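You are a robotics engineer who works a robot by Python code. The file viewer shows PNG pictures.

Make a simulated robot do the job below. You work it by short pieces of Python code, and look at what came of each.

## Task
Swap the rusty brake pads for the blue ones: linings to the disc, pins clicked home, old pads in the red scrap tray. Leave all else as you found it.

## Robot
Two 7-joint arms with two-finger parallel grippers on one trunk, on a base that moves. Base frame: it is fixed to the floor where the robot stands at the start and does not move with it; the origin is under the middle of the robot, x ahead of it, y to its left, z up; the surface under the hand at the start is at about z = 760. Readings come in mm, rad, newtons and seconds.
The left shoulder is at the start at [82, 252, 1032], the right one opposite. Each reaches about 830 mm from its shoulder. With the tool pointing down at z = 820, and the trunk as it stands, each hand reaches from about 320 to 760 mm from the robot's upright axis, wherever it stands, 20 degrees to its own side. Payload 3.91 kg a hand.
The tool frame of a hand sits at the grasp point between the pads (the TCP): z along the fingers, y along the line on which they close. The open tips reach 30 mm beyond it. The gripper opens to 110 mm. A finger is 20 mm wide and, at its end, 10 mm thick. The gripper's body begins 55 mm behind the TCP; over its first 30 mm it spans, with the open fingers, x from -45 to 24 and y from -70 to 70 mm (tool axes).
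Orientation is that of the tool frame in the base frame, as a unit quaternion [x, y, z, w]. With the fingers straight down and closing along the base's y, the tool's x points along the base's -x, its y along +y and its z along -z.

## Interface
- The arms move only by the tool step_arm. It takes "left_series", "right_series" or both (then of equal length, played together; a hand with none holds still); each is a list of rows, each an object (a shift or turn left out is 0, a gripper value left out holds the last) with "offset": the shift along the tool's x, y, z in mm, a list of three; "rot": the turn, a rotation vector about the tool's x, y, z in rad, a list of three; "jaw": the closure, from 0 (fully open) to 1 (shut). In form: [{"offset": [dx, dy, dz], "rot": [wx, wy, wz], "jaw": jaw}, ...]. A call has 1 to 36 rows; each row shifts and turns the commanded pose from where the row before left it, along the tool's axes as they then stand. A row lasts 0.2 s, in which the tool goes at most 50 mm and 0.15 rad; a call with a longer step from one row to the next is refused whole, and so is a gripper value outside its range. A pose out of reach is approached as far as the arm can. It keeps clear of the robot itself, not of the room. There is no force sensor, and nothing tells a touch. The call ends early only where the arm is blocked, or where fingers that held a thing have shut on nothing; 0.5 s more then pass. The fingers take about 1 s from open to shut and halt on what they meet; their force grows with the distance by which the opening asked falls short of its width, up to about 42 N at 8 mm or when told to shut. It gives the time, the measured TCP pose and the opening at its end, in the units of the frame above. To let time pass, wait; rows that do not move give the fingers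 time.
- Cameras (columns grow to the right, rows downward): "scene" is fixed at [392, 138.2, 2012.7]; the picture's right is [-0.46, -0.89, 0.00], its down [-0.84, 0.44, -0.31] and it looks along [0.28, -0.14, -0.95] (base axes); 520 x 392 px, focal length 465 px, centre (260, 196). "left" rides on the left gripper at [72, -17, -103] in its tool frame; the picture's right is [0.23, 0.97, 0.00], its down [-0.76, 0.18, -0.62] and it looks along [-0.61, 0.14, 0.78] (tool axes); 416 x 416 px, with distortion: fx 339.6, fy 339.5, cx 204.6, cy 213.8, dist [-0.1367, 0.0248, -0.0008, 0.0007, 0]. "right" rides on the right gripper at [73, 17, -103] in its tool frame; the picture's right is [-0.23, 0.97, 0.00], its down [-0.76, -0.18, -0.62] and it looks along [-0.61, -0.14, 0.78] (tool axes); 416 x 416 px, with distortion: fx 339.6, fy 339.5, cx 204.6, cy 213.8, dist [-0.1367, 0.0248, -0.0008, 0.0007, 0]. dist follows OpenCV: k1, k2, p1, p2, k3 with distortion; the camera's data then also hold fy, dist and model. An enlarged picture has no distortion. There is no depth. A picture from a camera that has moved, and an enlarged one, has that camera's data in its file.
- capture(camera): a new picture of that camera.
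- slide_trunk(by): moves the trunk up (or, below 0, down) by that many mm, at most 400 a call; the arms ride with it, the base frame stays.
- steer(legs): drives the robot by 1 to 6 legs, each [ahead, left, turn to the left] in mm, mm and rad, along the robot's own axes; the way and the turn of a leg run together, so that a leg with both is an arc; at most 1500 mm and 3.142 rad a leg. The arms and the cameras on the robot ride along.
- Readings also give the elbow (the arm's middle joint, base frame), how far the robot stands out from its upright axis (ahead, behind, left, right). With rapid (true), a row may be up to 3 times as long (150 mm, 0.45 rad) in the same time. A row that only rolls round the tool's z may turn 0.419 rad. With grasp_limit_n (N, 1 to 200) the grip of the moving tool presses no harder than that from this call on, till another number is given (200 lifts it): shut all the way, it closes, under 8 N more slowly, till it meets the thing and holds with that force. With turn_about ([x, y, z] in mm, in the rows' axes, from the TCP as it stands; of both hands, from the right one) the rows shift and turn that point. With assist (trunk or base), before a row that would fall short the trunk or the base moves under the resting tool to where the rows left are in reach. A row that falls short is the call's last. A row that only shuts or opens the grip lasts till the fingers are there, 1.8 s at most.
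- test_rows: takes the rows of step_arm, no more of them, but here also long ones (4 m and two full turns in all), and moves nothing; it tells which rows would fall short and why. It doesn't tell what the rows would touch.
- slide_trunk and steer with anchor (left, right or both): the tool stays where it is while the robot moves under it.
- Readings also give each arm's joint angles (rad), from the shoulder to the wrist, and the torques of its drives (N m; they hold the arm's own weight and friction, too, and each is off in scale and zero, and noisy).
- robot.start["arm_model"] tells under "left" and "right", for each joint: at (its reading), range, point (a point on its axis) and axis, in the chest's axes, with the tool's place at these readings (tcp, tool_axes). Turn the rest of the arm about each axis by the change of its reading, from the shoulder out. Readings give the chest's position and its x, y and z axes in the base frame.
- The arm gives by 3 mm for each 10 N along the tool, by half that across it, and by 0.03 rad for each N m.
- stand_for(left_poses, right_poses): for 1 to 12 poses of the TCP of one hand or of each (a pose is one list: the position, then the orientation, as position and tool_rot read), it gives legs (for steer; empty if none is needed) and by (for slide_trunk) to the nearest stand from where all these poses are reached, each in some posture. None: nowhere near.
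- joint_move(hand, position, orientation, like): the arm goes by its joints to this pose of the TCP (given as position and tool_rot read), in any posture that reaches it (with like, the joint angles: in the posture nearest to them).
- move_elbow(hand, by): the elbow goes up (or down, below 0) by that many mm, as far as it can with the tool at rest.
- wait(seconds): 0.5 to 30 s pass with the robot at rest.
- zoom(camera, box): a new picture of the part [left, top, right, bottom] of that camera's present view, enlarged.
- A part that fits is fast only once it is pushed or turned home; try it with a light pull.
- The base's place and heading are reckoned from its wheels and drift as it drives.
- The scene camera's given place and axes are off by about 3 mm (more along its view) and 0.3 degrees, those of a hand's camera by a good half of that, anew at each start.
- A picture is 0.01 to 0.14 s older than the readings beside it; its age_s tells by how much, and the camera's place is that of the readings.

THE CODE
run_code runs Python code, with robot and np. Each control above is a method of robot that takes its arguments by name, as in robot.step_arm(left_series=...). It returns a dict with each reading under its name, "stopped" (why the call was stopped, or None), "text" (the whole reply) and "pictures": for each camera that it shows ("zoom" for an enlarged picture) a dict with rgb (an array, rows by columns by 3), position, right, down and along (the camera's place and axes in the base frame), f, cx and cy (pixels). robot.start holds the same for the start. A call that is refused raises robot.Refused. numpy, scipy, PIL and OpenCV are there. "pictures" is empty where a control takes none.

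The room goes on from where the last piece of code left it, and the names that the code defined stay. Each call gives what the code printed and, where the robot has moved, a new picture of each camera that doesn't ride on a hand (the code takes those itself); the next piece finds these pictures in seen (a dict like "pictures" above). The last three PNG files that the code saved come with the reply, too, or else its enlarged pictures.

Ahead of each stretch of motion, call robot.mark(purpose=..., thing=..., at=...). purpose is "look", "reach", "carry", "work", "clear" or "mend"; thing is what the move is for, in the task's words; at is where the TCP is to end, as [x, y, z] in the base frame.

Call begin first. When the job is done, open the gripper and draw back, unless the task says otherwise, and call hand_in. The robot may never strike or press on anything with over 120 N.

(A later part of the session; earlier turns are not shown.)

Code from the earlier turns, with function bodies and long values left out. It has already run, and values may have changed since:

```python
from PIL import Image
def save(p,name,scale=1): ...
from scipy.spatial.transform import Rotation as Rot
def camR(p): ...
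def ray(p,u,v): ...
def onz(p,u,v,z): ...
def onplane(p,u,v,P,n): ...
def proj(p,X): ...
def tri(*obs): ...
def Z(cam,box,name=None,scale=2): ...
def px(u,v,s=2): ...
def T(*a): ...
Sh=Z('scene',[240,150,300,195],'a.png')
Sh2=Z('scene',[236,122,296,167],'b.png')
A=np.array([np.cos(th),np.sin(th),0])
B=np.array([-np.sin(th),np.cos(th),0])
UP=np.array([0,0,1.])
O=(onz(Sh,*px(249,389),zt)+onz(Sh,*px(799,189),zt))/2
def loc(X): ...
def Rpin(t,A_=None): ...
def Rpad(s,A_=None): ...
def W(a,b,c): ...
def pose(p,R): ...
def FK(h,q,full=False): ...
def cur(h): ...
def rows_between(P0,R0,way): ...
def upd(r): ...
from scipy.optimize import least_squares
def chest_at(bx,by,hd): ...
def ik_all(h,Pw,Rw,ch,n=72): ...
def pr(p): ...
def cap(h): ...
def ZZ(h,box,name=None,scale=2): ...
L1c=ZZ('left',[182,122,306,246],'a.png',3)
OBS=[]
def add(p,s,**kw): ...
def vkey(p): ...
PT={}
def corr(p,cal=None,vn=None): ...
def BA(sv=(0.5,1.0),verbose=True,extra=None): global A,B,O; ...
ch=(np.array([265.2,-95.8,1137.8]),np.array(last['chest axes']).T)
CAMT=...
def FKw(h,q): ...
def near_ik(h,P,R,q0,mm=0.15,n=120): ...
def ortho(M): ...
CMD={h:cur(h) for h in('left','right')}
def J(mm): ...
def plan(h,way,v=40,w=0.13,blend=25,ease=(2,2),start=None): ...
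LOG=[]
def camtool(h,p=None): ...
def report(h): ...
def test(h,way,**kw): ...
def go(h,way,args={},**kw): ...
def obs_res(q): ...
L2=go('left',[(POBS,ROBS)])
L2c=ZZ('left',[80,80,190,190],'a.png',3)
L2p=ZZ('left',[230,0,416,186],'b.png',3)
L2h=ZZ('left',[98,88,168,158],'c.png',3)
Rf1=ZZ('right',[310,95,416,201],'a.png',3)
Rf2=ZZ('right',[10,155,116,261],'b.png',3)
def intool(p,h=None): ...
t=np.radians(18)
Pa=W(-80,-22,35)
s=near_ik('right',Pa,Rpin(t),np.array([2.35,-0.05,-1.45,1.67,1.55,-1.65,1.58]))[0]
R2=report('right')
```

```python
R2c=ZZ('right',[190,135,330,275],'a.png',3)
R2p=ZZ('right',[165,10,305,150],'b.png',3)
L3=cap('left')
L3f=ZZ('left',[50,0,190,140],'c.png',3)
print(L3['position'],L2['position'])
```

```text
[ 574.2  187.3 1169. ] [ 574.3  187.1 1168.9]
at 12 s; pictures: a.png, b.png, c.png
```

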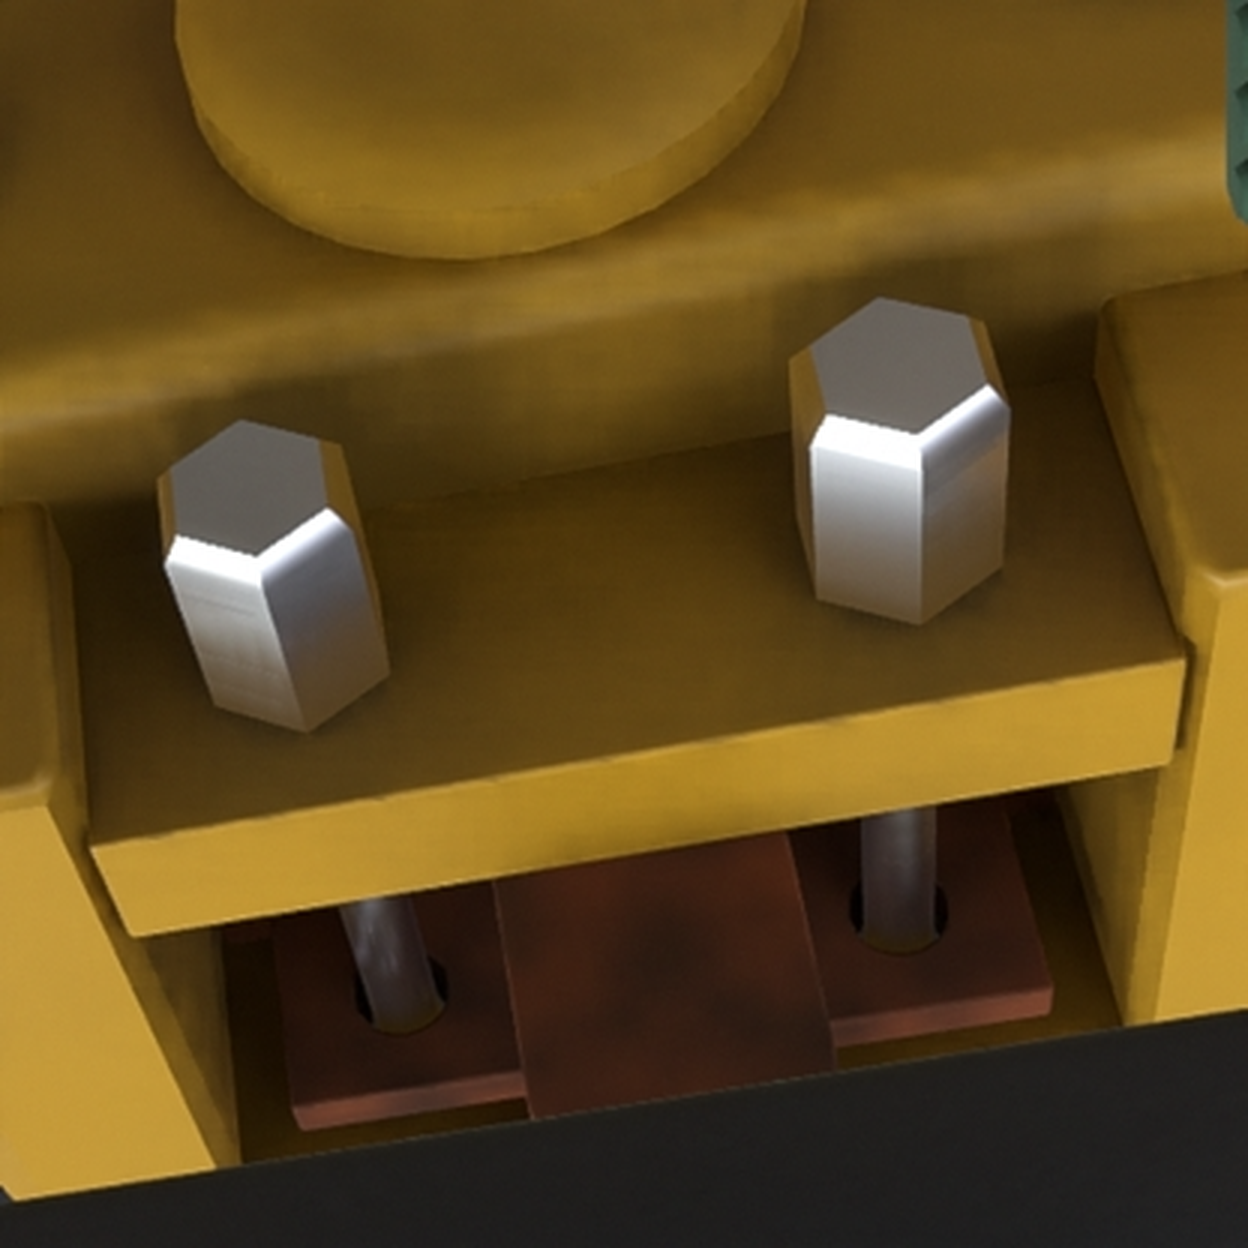

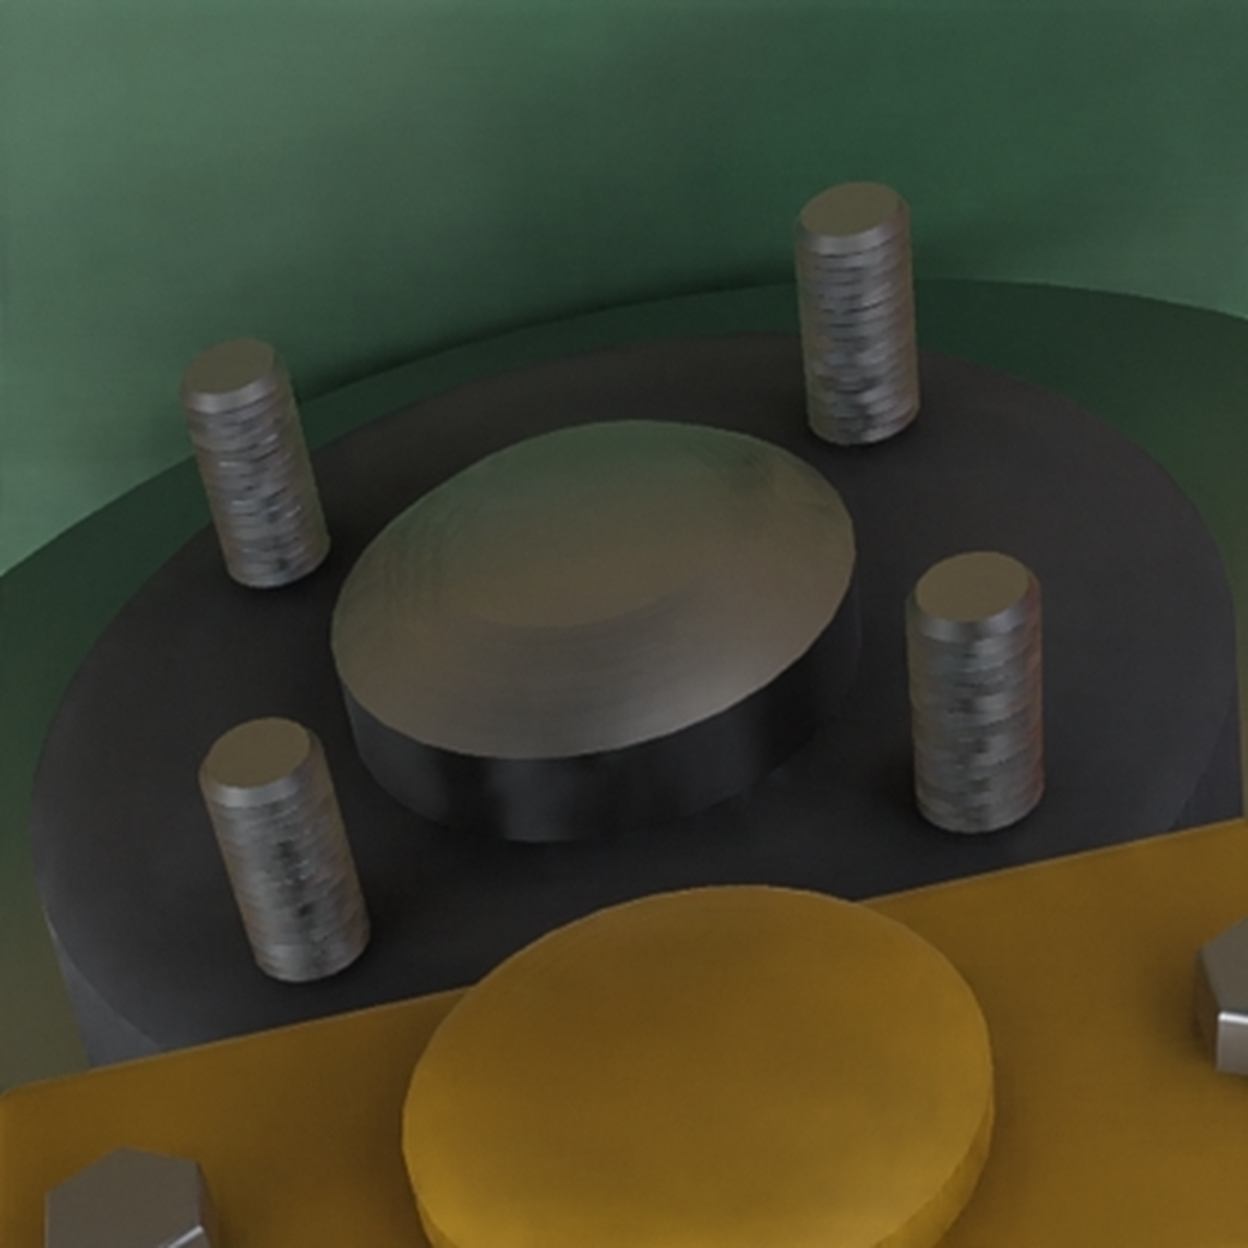

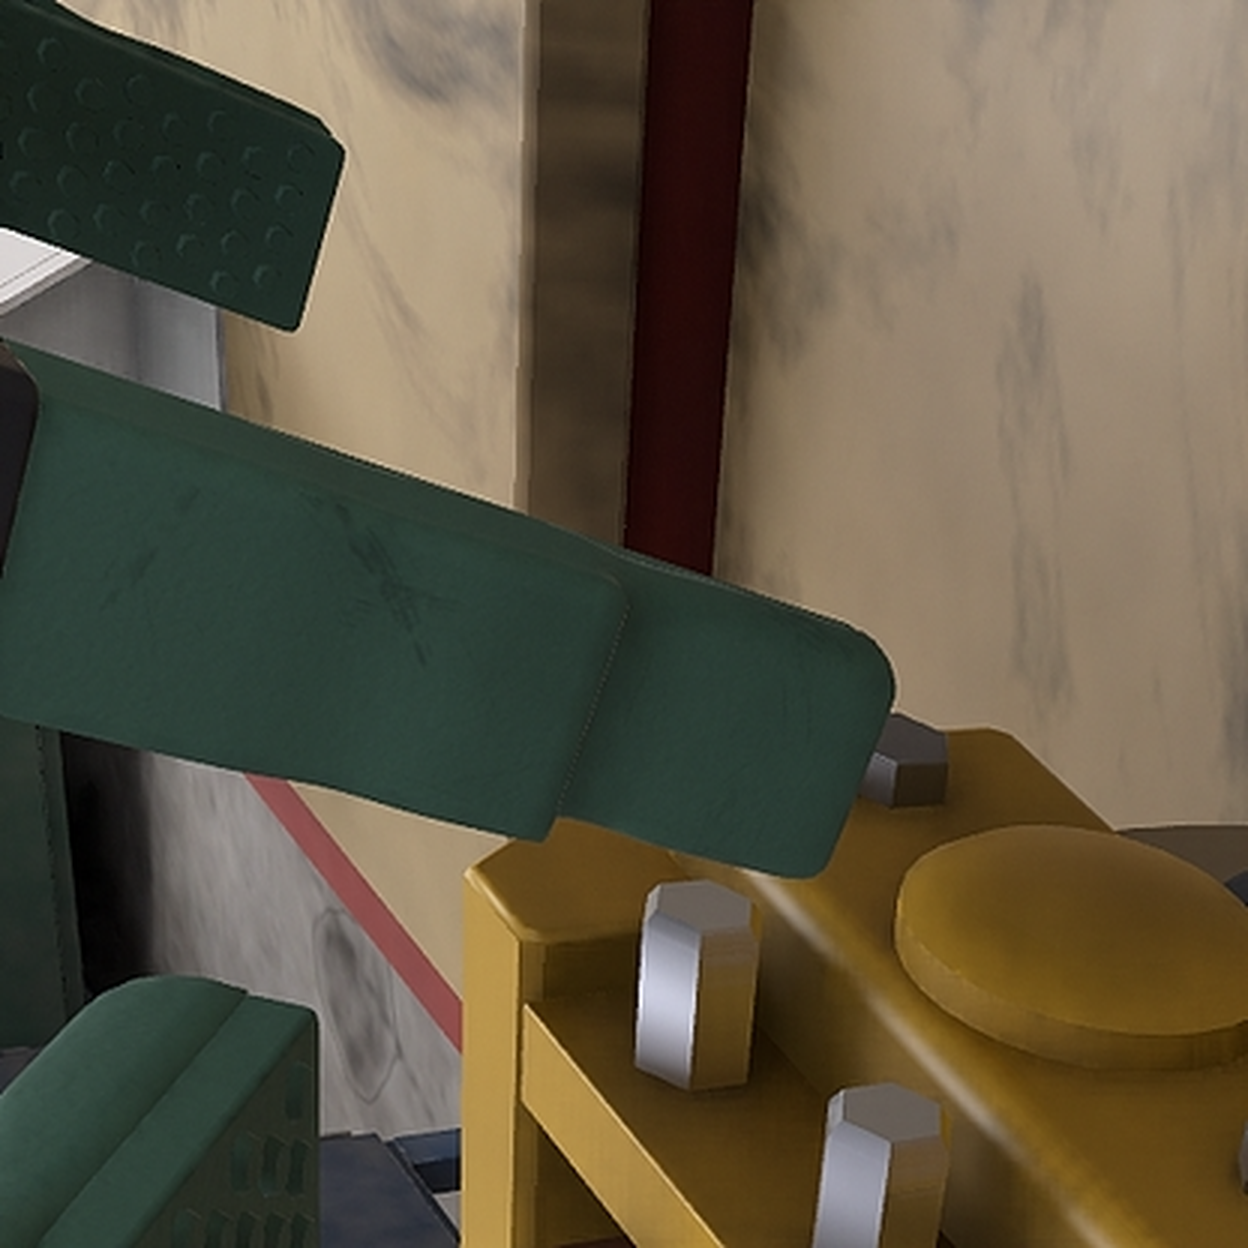

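```python
def moved(p,to):
    q={k:v for k,v in p.items() if k!='_R'}
    for k in('position','right','down','along'): q[k]=to[k]
    return q
print(np.abs(camR(R2c)-camR(R2)).max(),np.abs(camR(Rf2)-camR(Rf1)).max())
add(R2c,3,hR=(250,489),hL=(898,366),rRb=(307,732),rLb=(921,625),fwFR=(91,847),fwFL=(1186,658),fwBR=(132,938),fwBL=(1171,764))
add(R2p,3,studL=(852,210),studR=(231,366))
add(L3f,3,g1=(348,149),g2=(296,334),hR=(705,907),hL=(892,1113),fwFR=(526,1005),fwBR=(523,1098))
add(moved(Rf2,R2c),3,g1=(826,186),g2=(1022,552))
BA(sv=(0.3,1.0))
def toolpose(p):
    """tool pose from the camera's given pose"""
    return camtool(p['hand'],p)
P,R=toolpose(R2c)
for n in('g1','g2'): print(R.T@(PT[n]-P))
q=corr(moved(Rf1,R2c))
for uv in[(201,310),(202,745)]:
    print(R.T@(onplane(q,*px(*uv,3),(PT['g1']+PT['g2'])/2,R[:,2])-P))
q=corr(R2c)
print('ledge',loc(onplane(q,*px(580,468,3),O,A)))
print('head w',[loc(onplane(q,*px(*uv,3),O,A)) for uv in[(214,706),(389,675),(816,599),(1003,568)]])
q=corr(L2c)
print('side block',loc(onplane(q,*px(275,278,3),W(0,-39,0),B)))
print('tabs',loc(onplane(q,*px(235,795,3),O,B)),loc(onplane(q,*px(228,1165,3),O,B)))
q=corr(Sh2)
print('tabs',loc(onplane(q,*px(548,583),O,B)),loc(onplane(q,*px(434,316),O,B)))
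print(T((corr(Sh2),548,583),(corr(L1c),645*2/3,836*2/3)))
```

```text
0.0 0.0
scene [ 392.   138.2 2012.7] rms 0.52 []
scene [ 392.   138.2 2012.7] rms 0.23 []
scene [ 392.   138.2 2012.7] rms 0.36 []
left [ 287.7   44.2 1272.4] rms 0.36 []
scene [ 392.   138.2 2012.7] rms 0.33 []
right [ 346.3 -412.9 1279.5] rms 0.21 []
left [ 506.9 -113.9 1372.5] rms 0.42 []
left [ 506.9 -113.9 1372.5] rms 0.28 []
left [ 506.9 -113.9 1372.5] rms 0.34 []
left [ 574.3  187.1 1168.9] rms 0.2 []
left [ 574.3  187.1 1168.9] rms 0.42 []
left [ 574.3  187.1 1168.9] rms 0.23 []
right [ 545.   -53.2 1154.9] rms 0.28 []
right [ 545.   -53.2 1154.9] rms 0.13 []
left [ 574.2  187.3 1169. ] rms 0.4 [('fwBR', [0.0, 1.1])]
right [ 545.   -53.2 1154.9] rms 0.09 []
cost 45.614920956948765 {'scene': array([-0.84, -1.21, -4.36,  0.04,  6.4 , -3.96]), 'left': array([-0.22,  0.24, -0.23, -0.69,  3.24,  0.01]), 'right': array([ 0.98, -2.41,  0.72, -1.8 ,  0.14, -2.13]), 'pre': array([-2.74,  1.23,  4.33])}
sd [1.73 1.87 2.48 1.57 1.51 1.58 0.68 1.1  1.16 1.47 1.33 1.42 0.78 0.84 1.21 1.69 2.03 1.56 0.99 1.53 2.6 ]
[array([ 0.01,  0.06,  0.03, -0.25,  0.04, -0.32]), array([-0.04,  0.21,  0.19, -1.28,  0.19,  0.32]), array([-0.07, -0.3 , -0.08,  0.92, -0.11, -0.18]), array([ 0.09,  0.03, -0.15,  0.46,  0.22,  0.18]), array([-0.04, -0.03, -0.06,  0.12,  0.01, -0.14]), array([ 0.07, -0.03,  0.08, -0.31,  0.01, -0.08])]
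O [ 723.84  -68.08 1042.5 ] sd [1.39 0.66 0.62] yaw -6.10112688871075
{'boltFL': [-56.6, 114.0, -265.3], 'boltFR': [-56.9, -114.0, -265.3], 'bwBL': [74.7, 38.2, 0.1], 'bwBR': [74.8, -38.9, 0.0], 'bwFL': [61.3, 38.3, 0.0], 'bwFR': [61.4, -38.8, 0.0], 'fhL': [-120.8, -257.8, -212.7], 'fhR': [-121.0, -301.8, -212.6], 'fsL': [-120.9, -246.9, -204.2], 'fsR': [-120.8, -312.7, -203.9], 'fwBL': [13.7, 38.5, 0.1], 'fwBR': [13.7, -38.7, 0.0], 'fwFL': [-0.1, 38.5, 0.0], 'fwFR': [0.1, -38.5, -0.0], 'g1': [-78.9, -77.7, 4.4], 'g2': [-60.4, -77.8, 10.5], 'hL': [-20.3, 22.0, -13.8], 'hR': [-20.4, -21.9, -13.8], 'nhL': [-180.8, -257.9, -212.6], 'nhR': [-181.0, -301.7, -212.5], 'nsL': [-181.0, -247.1, -202.7], 'nsR': [-180.9, -312.4, -203.5], 'rLb': [-0.3, 21.9, -6.3], 'rRb': [-0.4, -22.0, -6.3], 'studL': [-19.2, 33.0, -180.7], 'studR': [-19.8, -33.5, -180.2]}
[  9.49 -55.11  29.83]
[ -9.91 -55.15  29.77]
[ 9.67 56.03 29.8 ]
[-9.8 56.1 29.8]
ledge [  0.     0.71 -25.68]
head w [array([ -0.  , -28.7 , -10.28]), array([  0.  , -15.62, -10.27]), array([  0.  ,  15.35, -10.27]), array([  0.  ,  28.47, -10.08])]
side block [ -8.15 -39.     0.78]
tabs [14.48  0.   20.89] [55.11 -0.   20.93]
tabs [18.16 -0.   22.8 ] [58.07 -0.   23.34]
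(array([ 742.69,  -70.41, 1062.74]), [0.2, 0.2])
at 12 s; pictures: none, as the robot has not moved
```

```python
robot.mark(purpose='reach',thing='right pin',at=[float(x) for x in W(-29.5,-22.3,9.2)])
R3=go('right',[(W(-48,-22.3,11),Rpin(t),J(26)),(W(-30.2,-22.3,9.0),Rpin(t),J(24))],v=[11,9],ease=(1,1))
def show(*ps,name='c.png',scale=2):
    H=max(p['rgb'].shape[0] for p in ps)
    im=np.hstack([np.pad(p['rgb'],((0,H-p['rgb'].shape[0]),(0,0),(0,0))) for p in ps])
    Image.fromarray(im).resize((int(im.shape[1]*scale),int(im.shape[0]*scale)),Image.LANCZOS).save(name)
def ZA(h,X,half,name=None,scale=3):
    p=cap(h);u,v=proj(corr(dict(p,hand=h)),X)
    hw=half*520/392 if h=='scene' else half
    Wd,Ht=p['rgb'].shape[1],p['rgb'].shape[0]
    u=np.clip(u,hw,Wd-hw);v=np.clip(v,half,Ht-half)
    return ZZ(h,[round(u-hw),round(v-half),round(u+hw),round(v+half)],name,scale)
R3c=ZA('right',W(-20,-5,-14),110,'a.png')
L4=ZA('left',W(-15,-10,-10),45,'b.png')
```

```text
right t 14.2 loc [-29.55 -21.29   9.4 ] read-cmd [0.65 1.01 0.4 ] cam-cmd [-0.34  0.81 -0.82] rot mrad [-2.73  2.46 -3.41] [-2.66  4.01 -4.85] open 25.5
   q [2.255, -0.075, -1.473, 1.525, 1.461, -1.628, 1.447] tau [10.64, 0.87, 6.75, -0.9, -0.29, 0.17, -0.11] elbow [541.1, -371.4, 1198.6] chest [263.2, -97.1, 1137.8]
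at 14 s; pictures: scene, a.png, b.png
```

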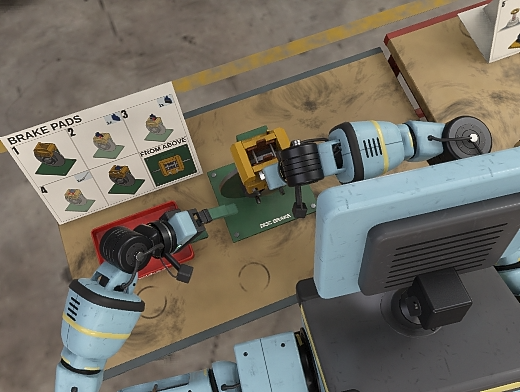

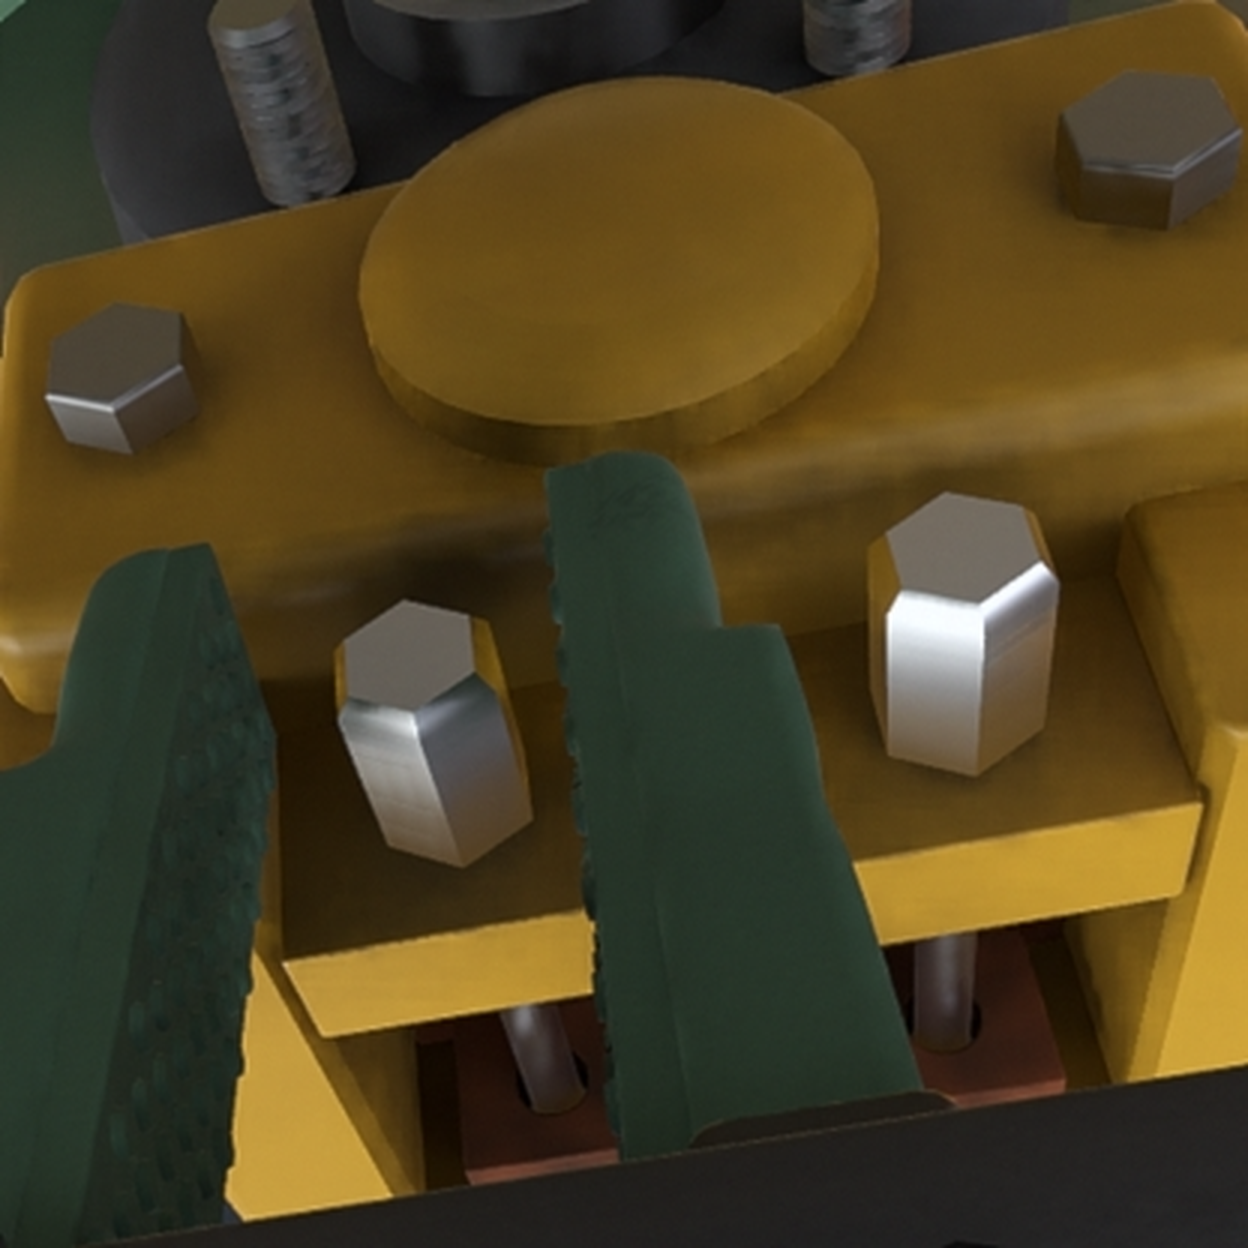

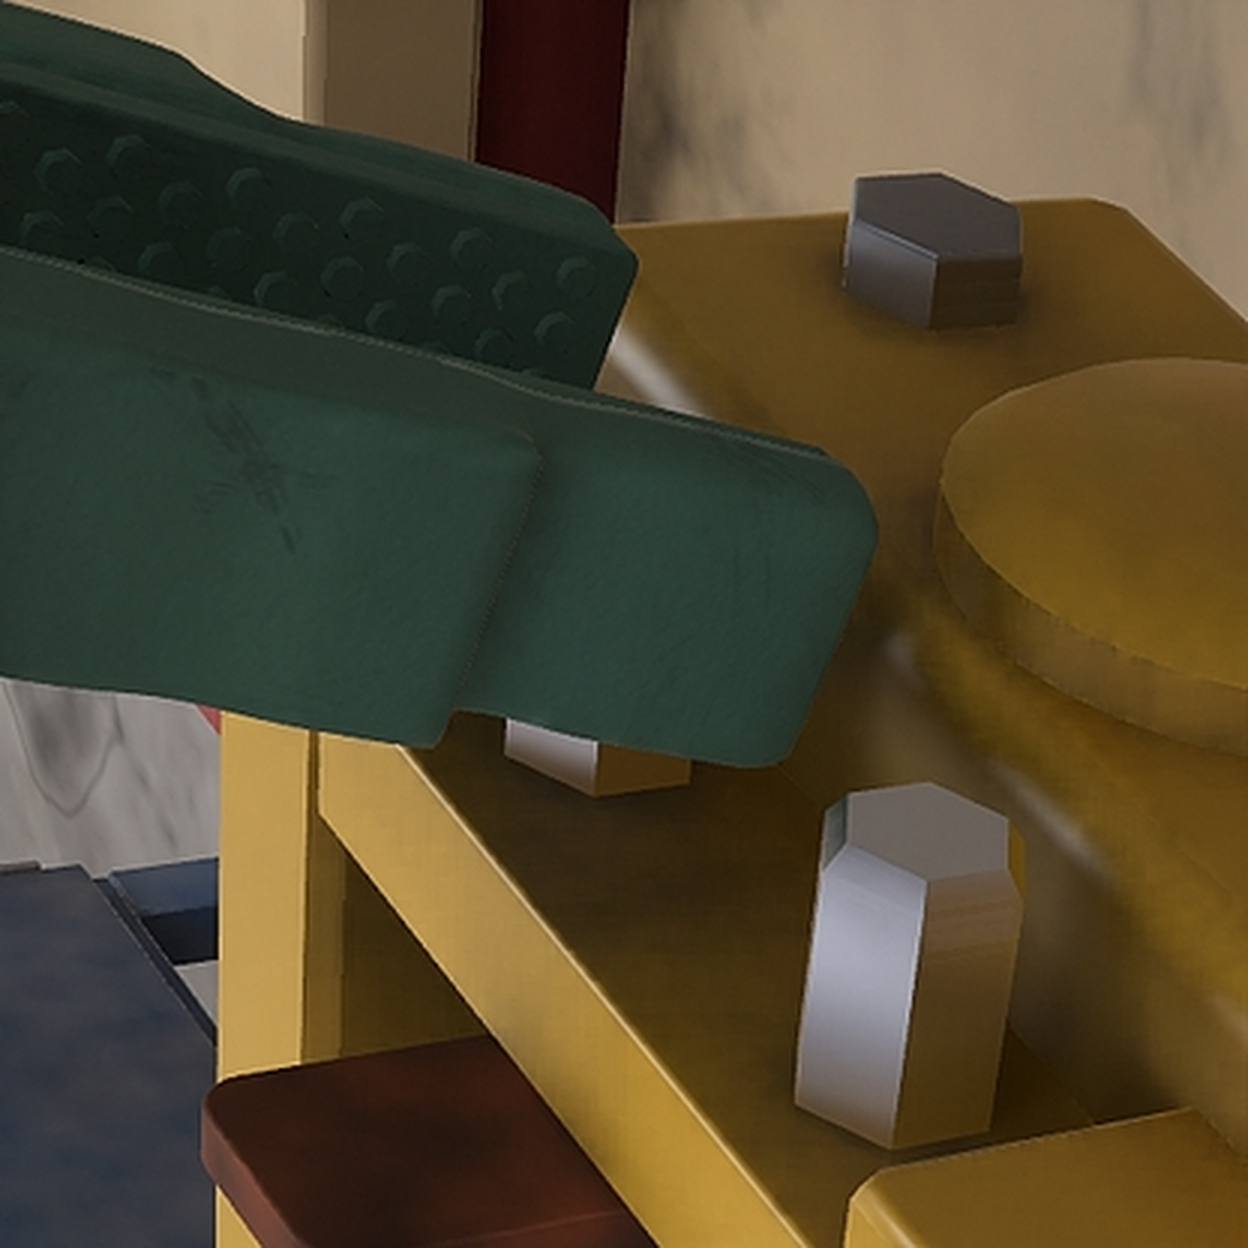

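```python
def pnp(p,s=3,pts={},sig=(1.0,2.0),verbose=True,**kw):
    q0=corr(p,vn={});kw={**kw,**pts}
    X=np.array([PT[n] for n in kw]);uv=np.array([px(*v,s) for v in kw.values()])
    def mk(x):
        R=q0['R']@Rot.from_rotvec(x[3:]*1e-3).as_matrix();q=dict(q0);q.update(position=q0['position']+x[:3],R=R,right=R[:,0],down=R[:,1],along=R[:,2],hand=p['hand']);return q
    def f(x):
        q=mk(x);c=(X-q['position'])@q['R'];e=np.c_[q['cx']+q['f']*c[:,0]/c[:,2],q['cy']+q['f']*c[:,1]/c[:,2]]-uv
        return np.r_[e.ravel()/.4,x[:3]/sig[0],x[3:]/sig[1]]
    s_=least_squares(f,np.zeros(6),loss='soft_l1',f_scale=2.5)
    if verbose: print('pnp',s_.x,'rms',np.sqrt(np.mean((f(s_.x)[:-6]*.4)**2)).round(2))
    return mk(s_.x)
CT={}
q=corr(R2c);P,R=toolpose(R2c);P=P+R@np.array([-0.1,0.45,-0.2]);CT['right']=(R.T@(q['position']-P),R.T@q['R'])
def truetool(q):
    c,Rc=CT[q['hand']];R=q['R']@Rc.T;return q['position']-R@c,R
def ABU(): return np.array([A,B,UP])
q=pnp(R3c,hR=(410,657),hL=(965,547),rRb=(463,867),rLb=(974,777),fwFR=(283,962),fwFL=(1201,800),fwBR=(323,1038),fwBL=(1183,894))
P,R=truetool(q);print('tcp',loc(P),'front corner',loc(P+R@[-10,0,30]),'rot',ABU()@Rot.from_matrix(R@Rpin(t).T).as_rotvec()*1e3)
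for uv in((209,542),(545,470)): print(loc(onplane(q,*px(*uv,3),P+30*R[:,2],R[:,2])))
print('head in tool',R.T@(PT['hR']-P))
```

```text
pnp [ 0.41 -1.02  1.75 -0.85  1.15 -0.62] rms 0.49
tcp [-29.99 -21.94  10.27] front corner [-11.28 -22.08 -15.22] rot [-3.03  3.07 -3.64]
[-30.   -35.58 -21.18]
[-30.01  -8.34 -21.3 ]
head in tool [-1.74  0.14 25.8 ]
at 14 s; pictures: none, as the robot has not moved
```

```python
def sh(h,a=0,b=0,c=0,rv=(0,0,0),base=None):
    P,R=base or CMD[h];return P+a*A+b*B+c*UP,Rot.from_rotvec(ABU().T@np.array(rv)*1e-3).as_matrix()@R
go('right',[(*sh('right',0.7,0,-1.0,(3,-3,3.6)),J(19))],ease=(0,0))
def grip(h,j,**kw):
    r=upd(robot.step_arm(**{h+'_series':[{'jaw':j}]},**kw));return report(h)
grip('right',1.0)
G1=CMD['right']
R4c=ZZ('right',[150,100,270,220],'a.png',2)
robot.mark(purpose='work',thing='right pin',at=[float(x) for x in sh('right',-89)[0]])
go('right',[sh('right',-20)],v=5,ease=(1,0))
R5c=ZZ('right',[150,100,270,220]);show(R4c,R5c,name='a.png')
L5=ZA('left',W(-25,-10,-10),55,'b.png',2)
```

```text
right t 14.8 loc [-28.34 -22.26   7.5 ] read-cmd [ 1.16  0.04 -0.5 ] cam-cmd [ 0.83  0.94 -0.92] rot mrad [ 2.29  1.4  -5.72] [ 3.26  3.85 -4.74] open 18.6
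   q [2.25, -0.073, -1.473, 1.527, 1.456, -1.62, 1.449] tau [11.2, 1.42, 6.55, -0.72, -0.2, 0.07, -0.09] elbow [543.1, -375.6, 1199.0] chest [263.2, -97.1, 1137.8]
right t 15.4 loc [-27.61 -22.49   8.1 ] read-cmd [ 1.89 -0.19  0.1 ] cam-cmd [ 0.14 -0.15 -0.35] rot mrad [1.13 3.43 2.16] [3.81 4.03 2.89] open 13.4
   q [2.25, -0.07, -1.473, 1.529, 1.456, -1.62, 1.442] tau [10.9, 0.87, 6.84, -0.7, -0.23, 0.3, -0.1] elbow [543.1, -376.3, 1197.1] chest [263.1, -97.2, 1137.8]
right t 16.8 loc [-44.94 -23.13   7.8 ] read-cmd [ 4.56 -0.83 -0.2 ] cam-cmd [ 3.85 -0.28  0.24] rot mrad [ 2.91 -6.55  0.56] [ 4.12 -6.16 -0.36] open 13.4
   q [2.251, -0.058, -1.464, 1.604, 1.45, -1.632, 1.504] tau [10.24, -0.55, 7.4, 1.05, 1.3, -0.63, 0.01] elbow [541.3, -377.3, 1199.6] chest [265.0, -95.7, 1138.9]
at 17 s; pictures: scene, a.png, b.png
```

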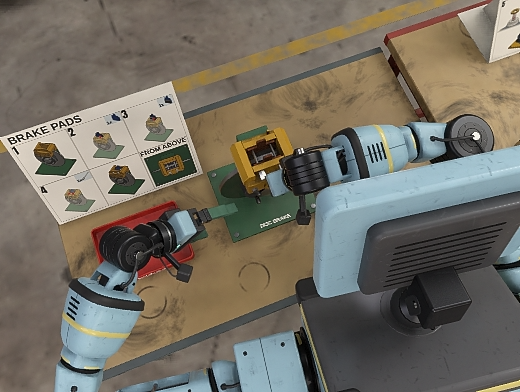

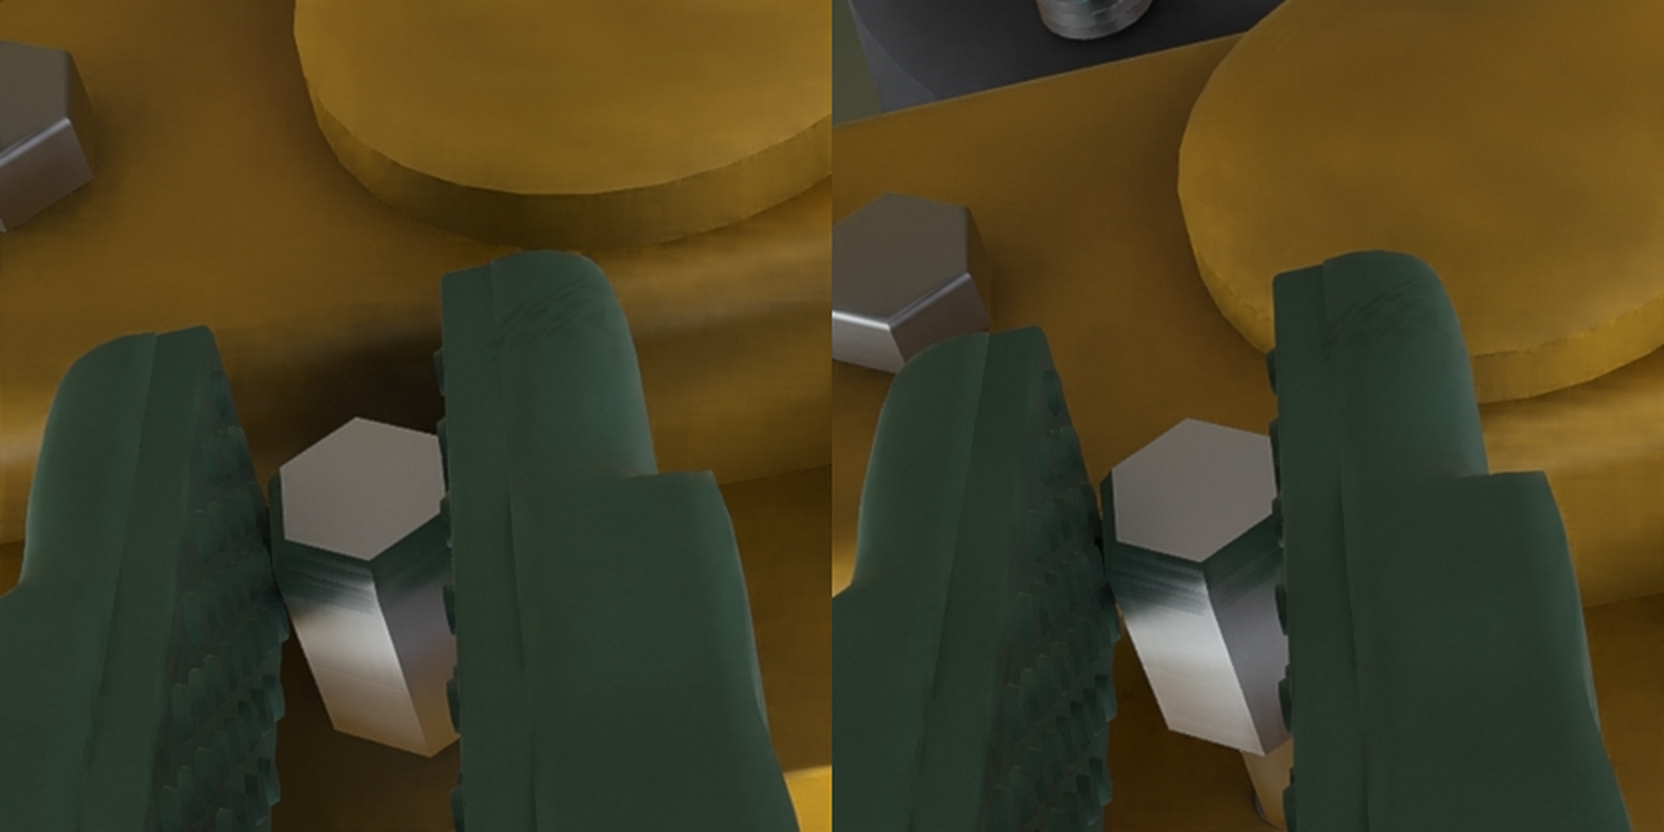

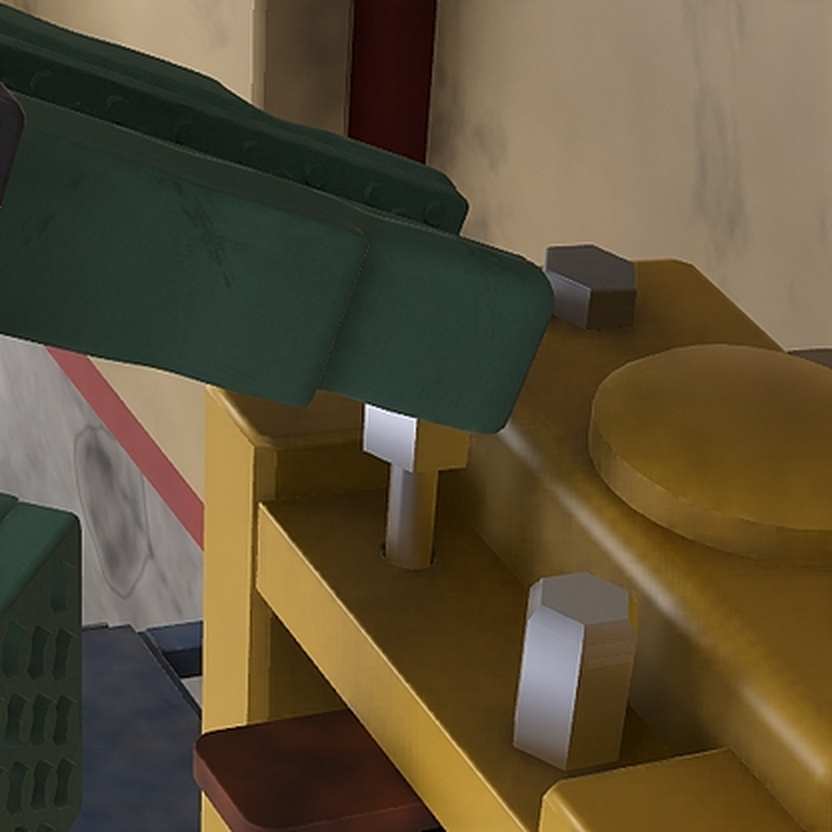

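```python
def jac(h,q,tip=25):
    P,R,pts,axs=FK(h,q,True);P=P+tip*R[:,2]
    return ch[1]@np.cross(axs,P-pts).T,ch[1]@axs.T
def force(h,i0,i1=-1):
    L=[l for l in LOG if l[0]==h];Jv,Jw=jac(h,L[i1][6]);w=1/np.array([.6,.6,.4,.25,.12,.12,.05])
    t0=np.mean([L[i][7] for i in np.atleast_1d(i0)],0)
    F=np.linalg.lstsq(Jv.T*w[:,None],(L[i1][7]-t0)*w,rcond=None)[0];return ABU()@F
print(force('right',[-4,-3]),force('right',[-4,-3],-2))
S5=ZA('scene',W(20,0,-10),22,'a.png',2)
L5=ZA('left',W(-5,-22,-14),20,'b.png',2)
```

```text
[-0.01 -0.    0.  ] [-0.  0.  0.]
at 17 s; pictures: a.png, b.png
```

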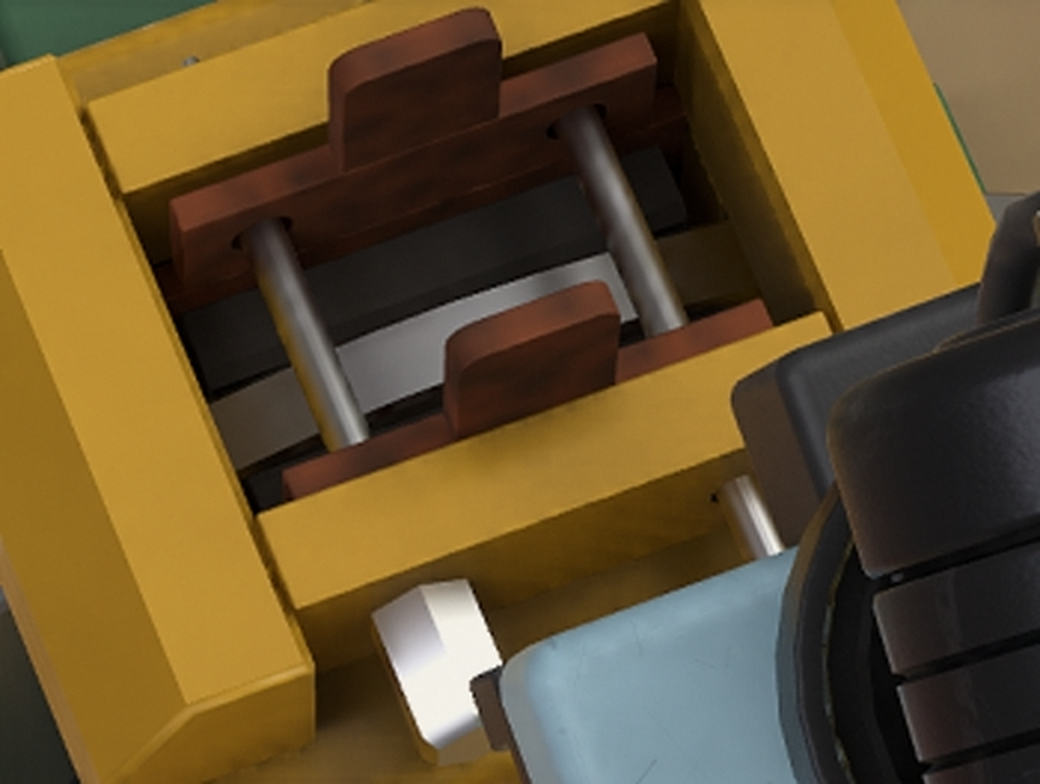

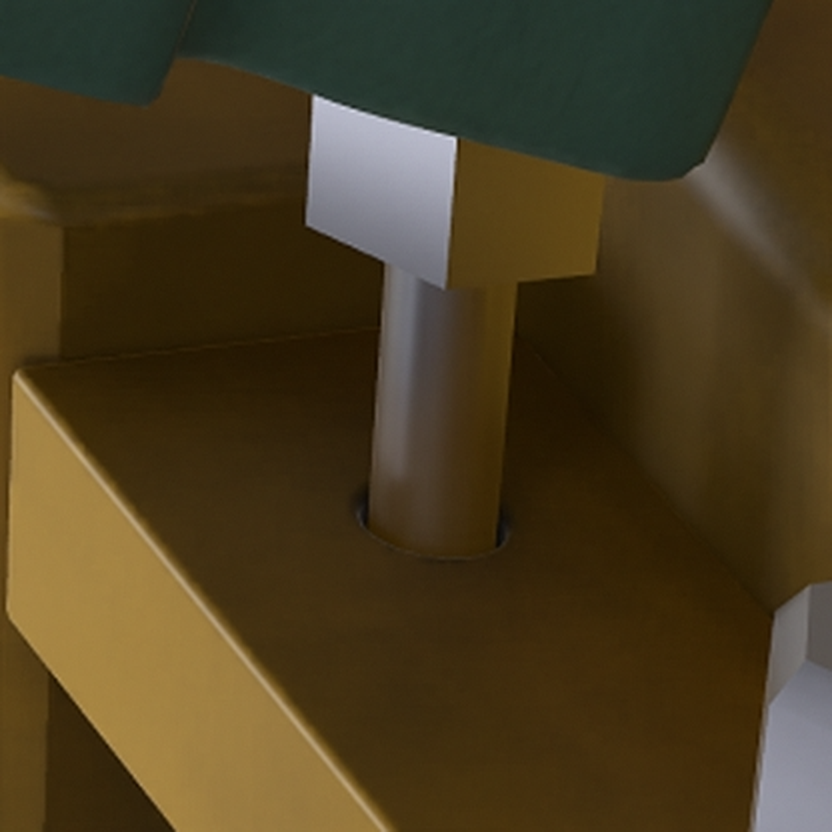

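```python
_f=force
def force(h,i0,i1=-1):
    L=[l for l in LOG if l[0]==h];Jv,Jw=jac(h,L[i1][6]);w=1/np.array([.6,.6,.4,.25,.12,.12,.05])
    t0=np.mean([L[i][7] for i in np.atleast_1d(i0)],0)
    F=np.linalg.lstsq(Jv.T*w[:,None]/1000,(L[i1][7]-t0)*w,rcond=None)[0];return ABU()@F
print(force('right',[-4,-3]))
go('right',[sh('right',-91,base=G1)],v=9,ease=(1,1))
OUT1=CMD['right']
R6c=ZZ('right',[150,100,270,220]);R6=ZZ('right',[150,140,300,290]);show(R6c,R6,name='a.png')
L6=ZZ('left',[90,0,220,130],'b.png',3)
S6=ZA('scene',W(-20,-10,-10),22,'c.png',2)
```

```text
[-8.28 -2.84  1.68]
right t 18.9 loc [-119.85  -23.29    7.9 ] read-cmd [ 0.65 -0.99 -0.1 ] cam-cmd [-1.2  -0.07  0.37] rot mrad [ 1.66  1.43 -1.78] [ 4.29  1.62 -0.62] open 13.4
   q [2.269, -0.052, -1.436, 1.838, 1.501, -1.679, 1.733] tau [9.83, 0.91, 6.63, -1.42, -0.15, -0.13, -0.05] elbow [540.6, -378.6, 1207.7] chest [263.6, -95.2, 1140.1]
at 19 s; pictures: scene, a.png, b.png, c.png
```

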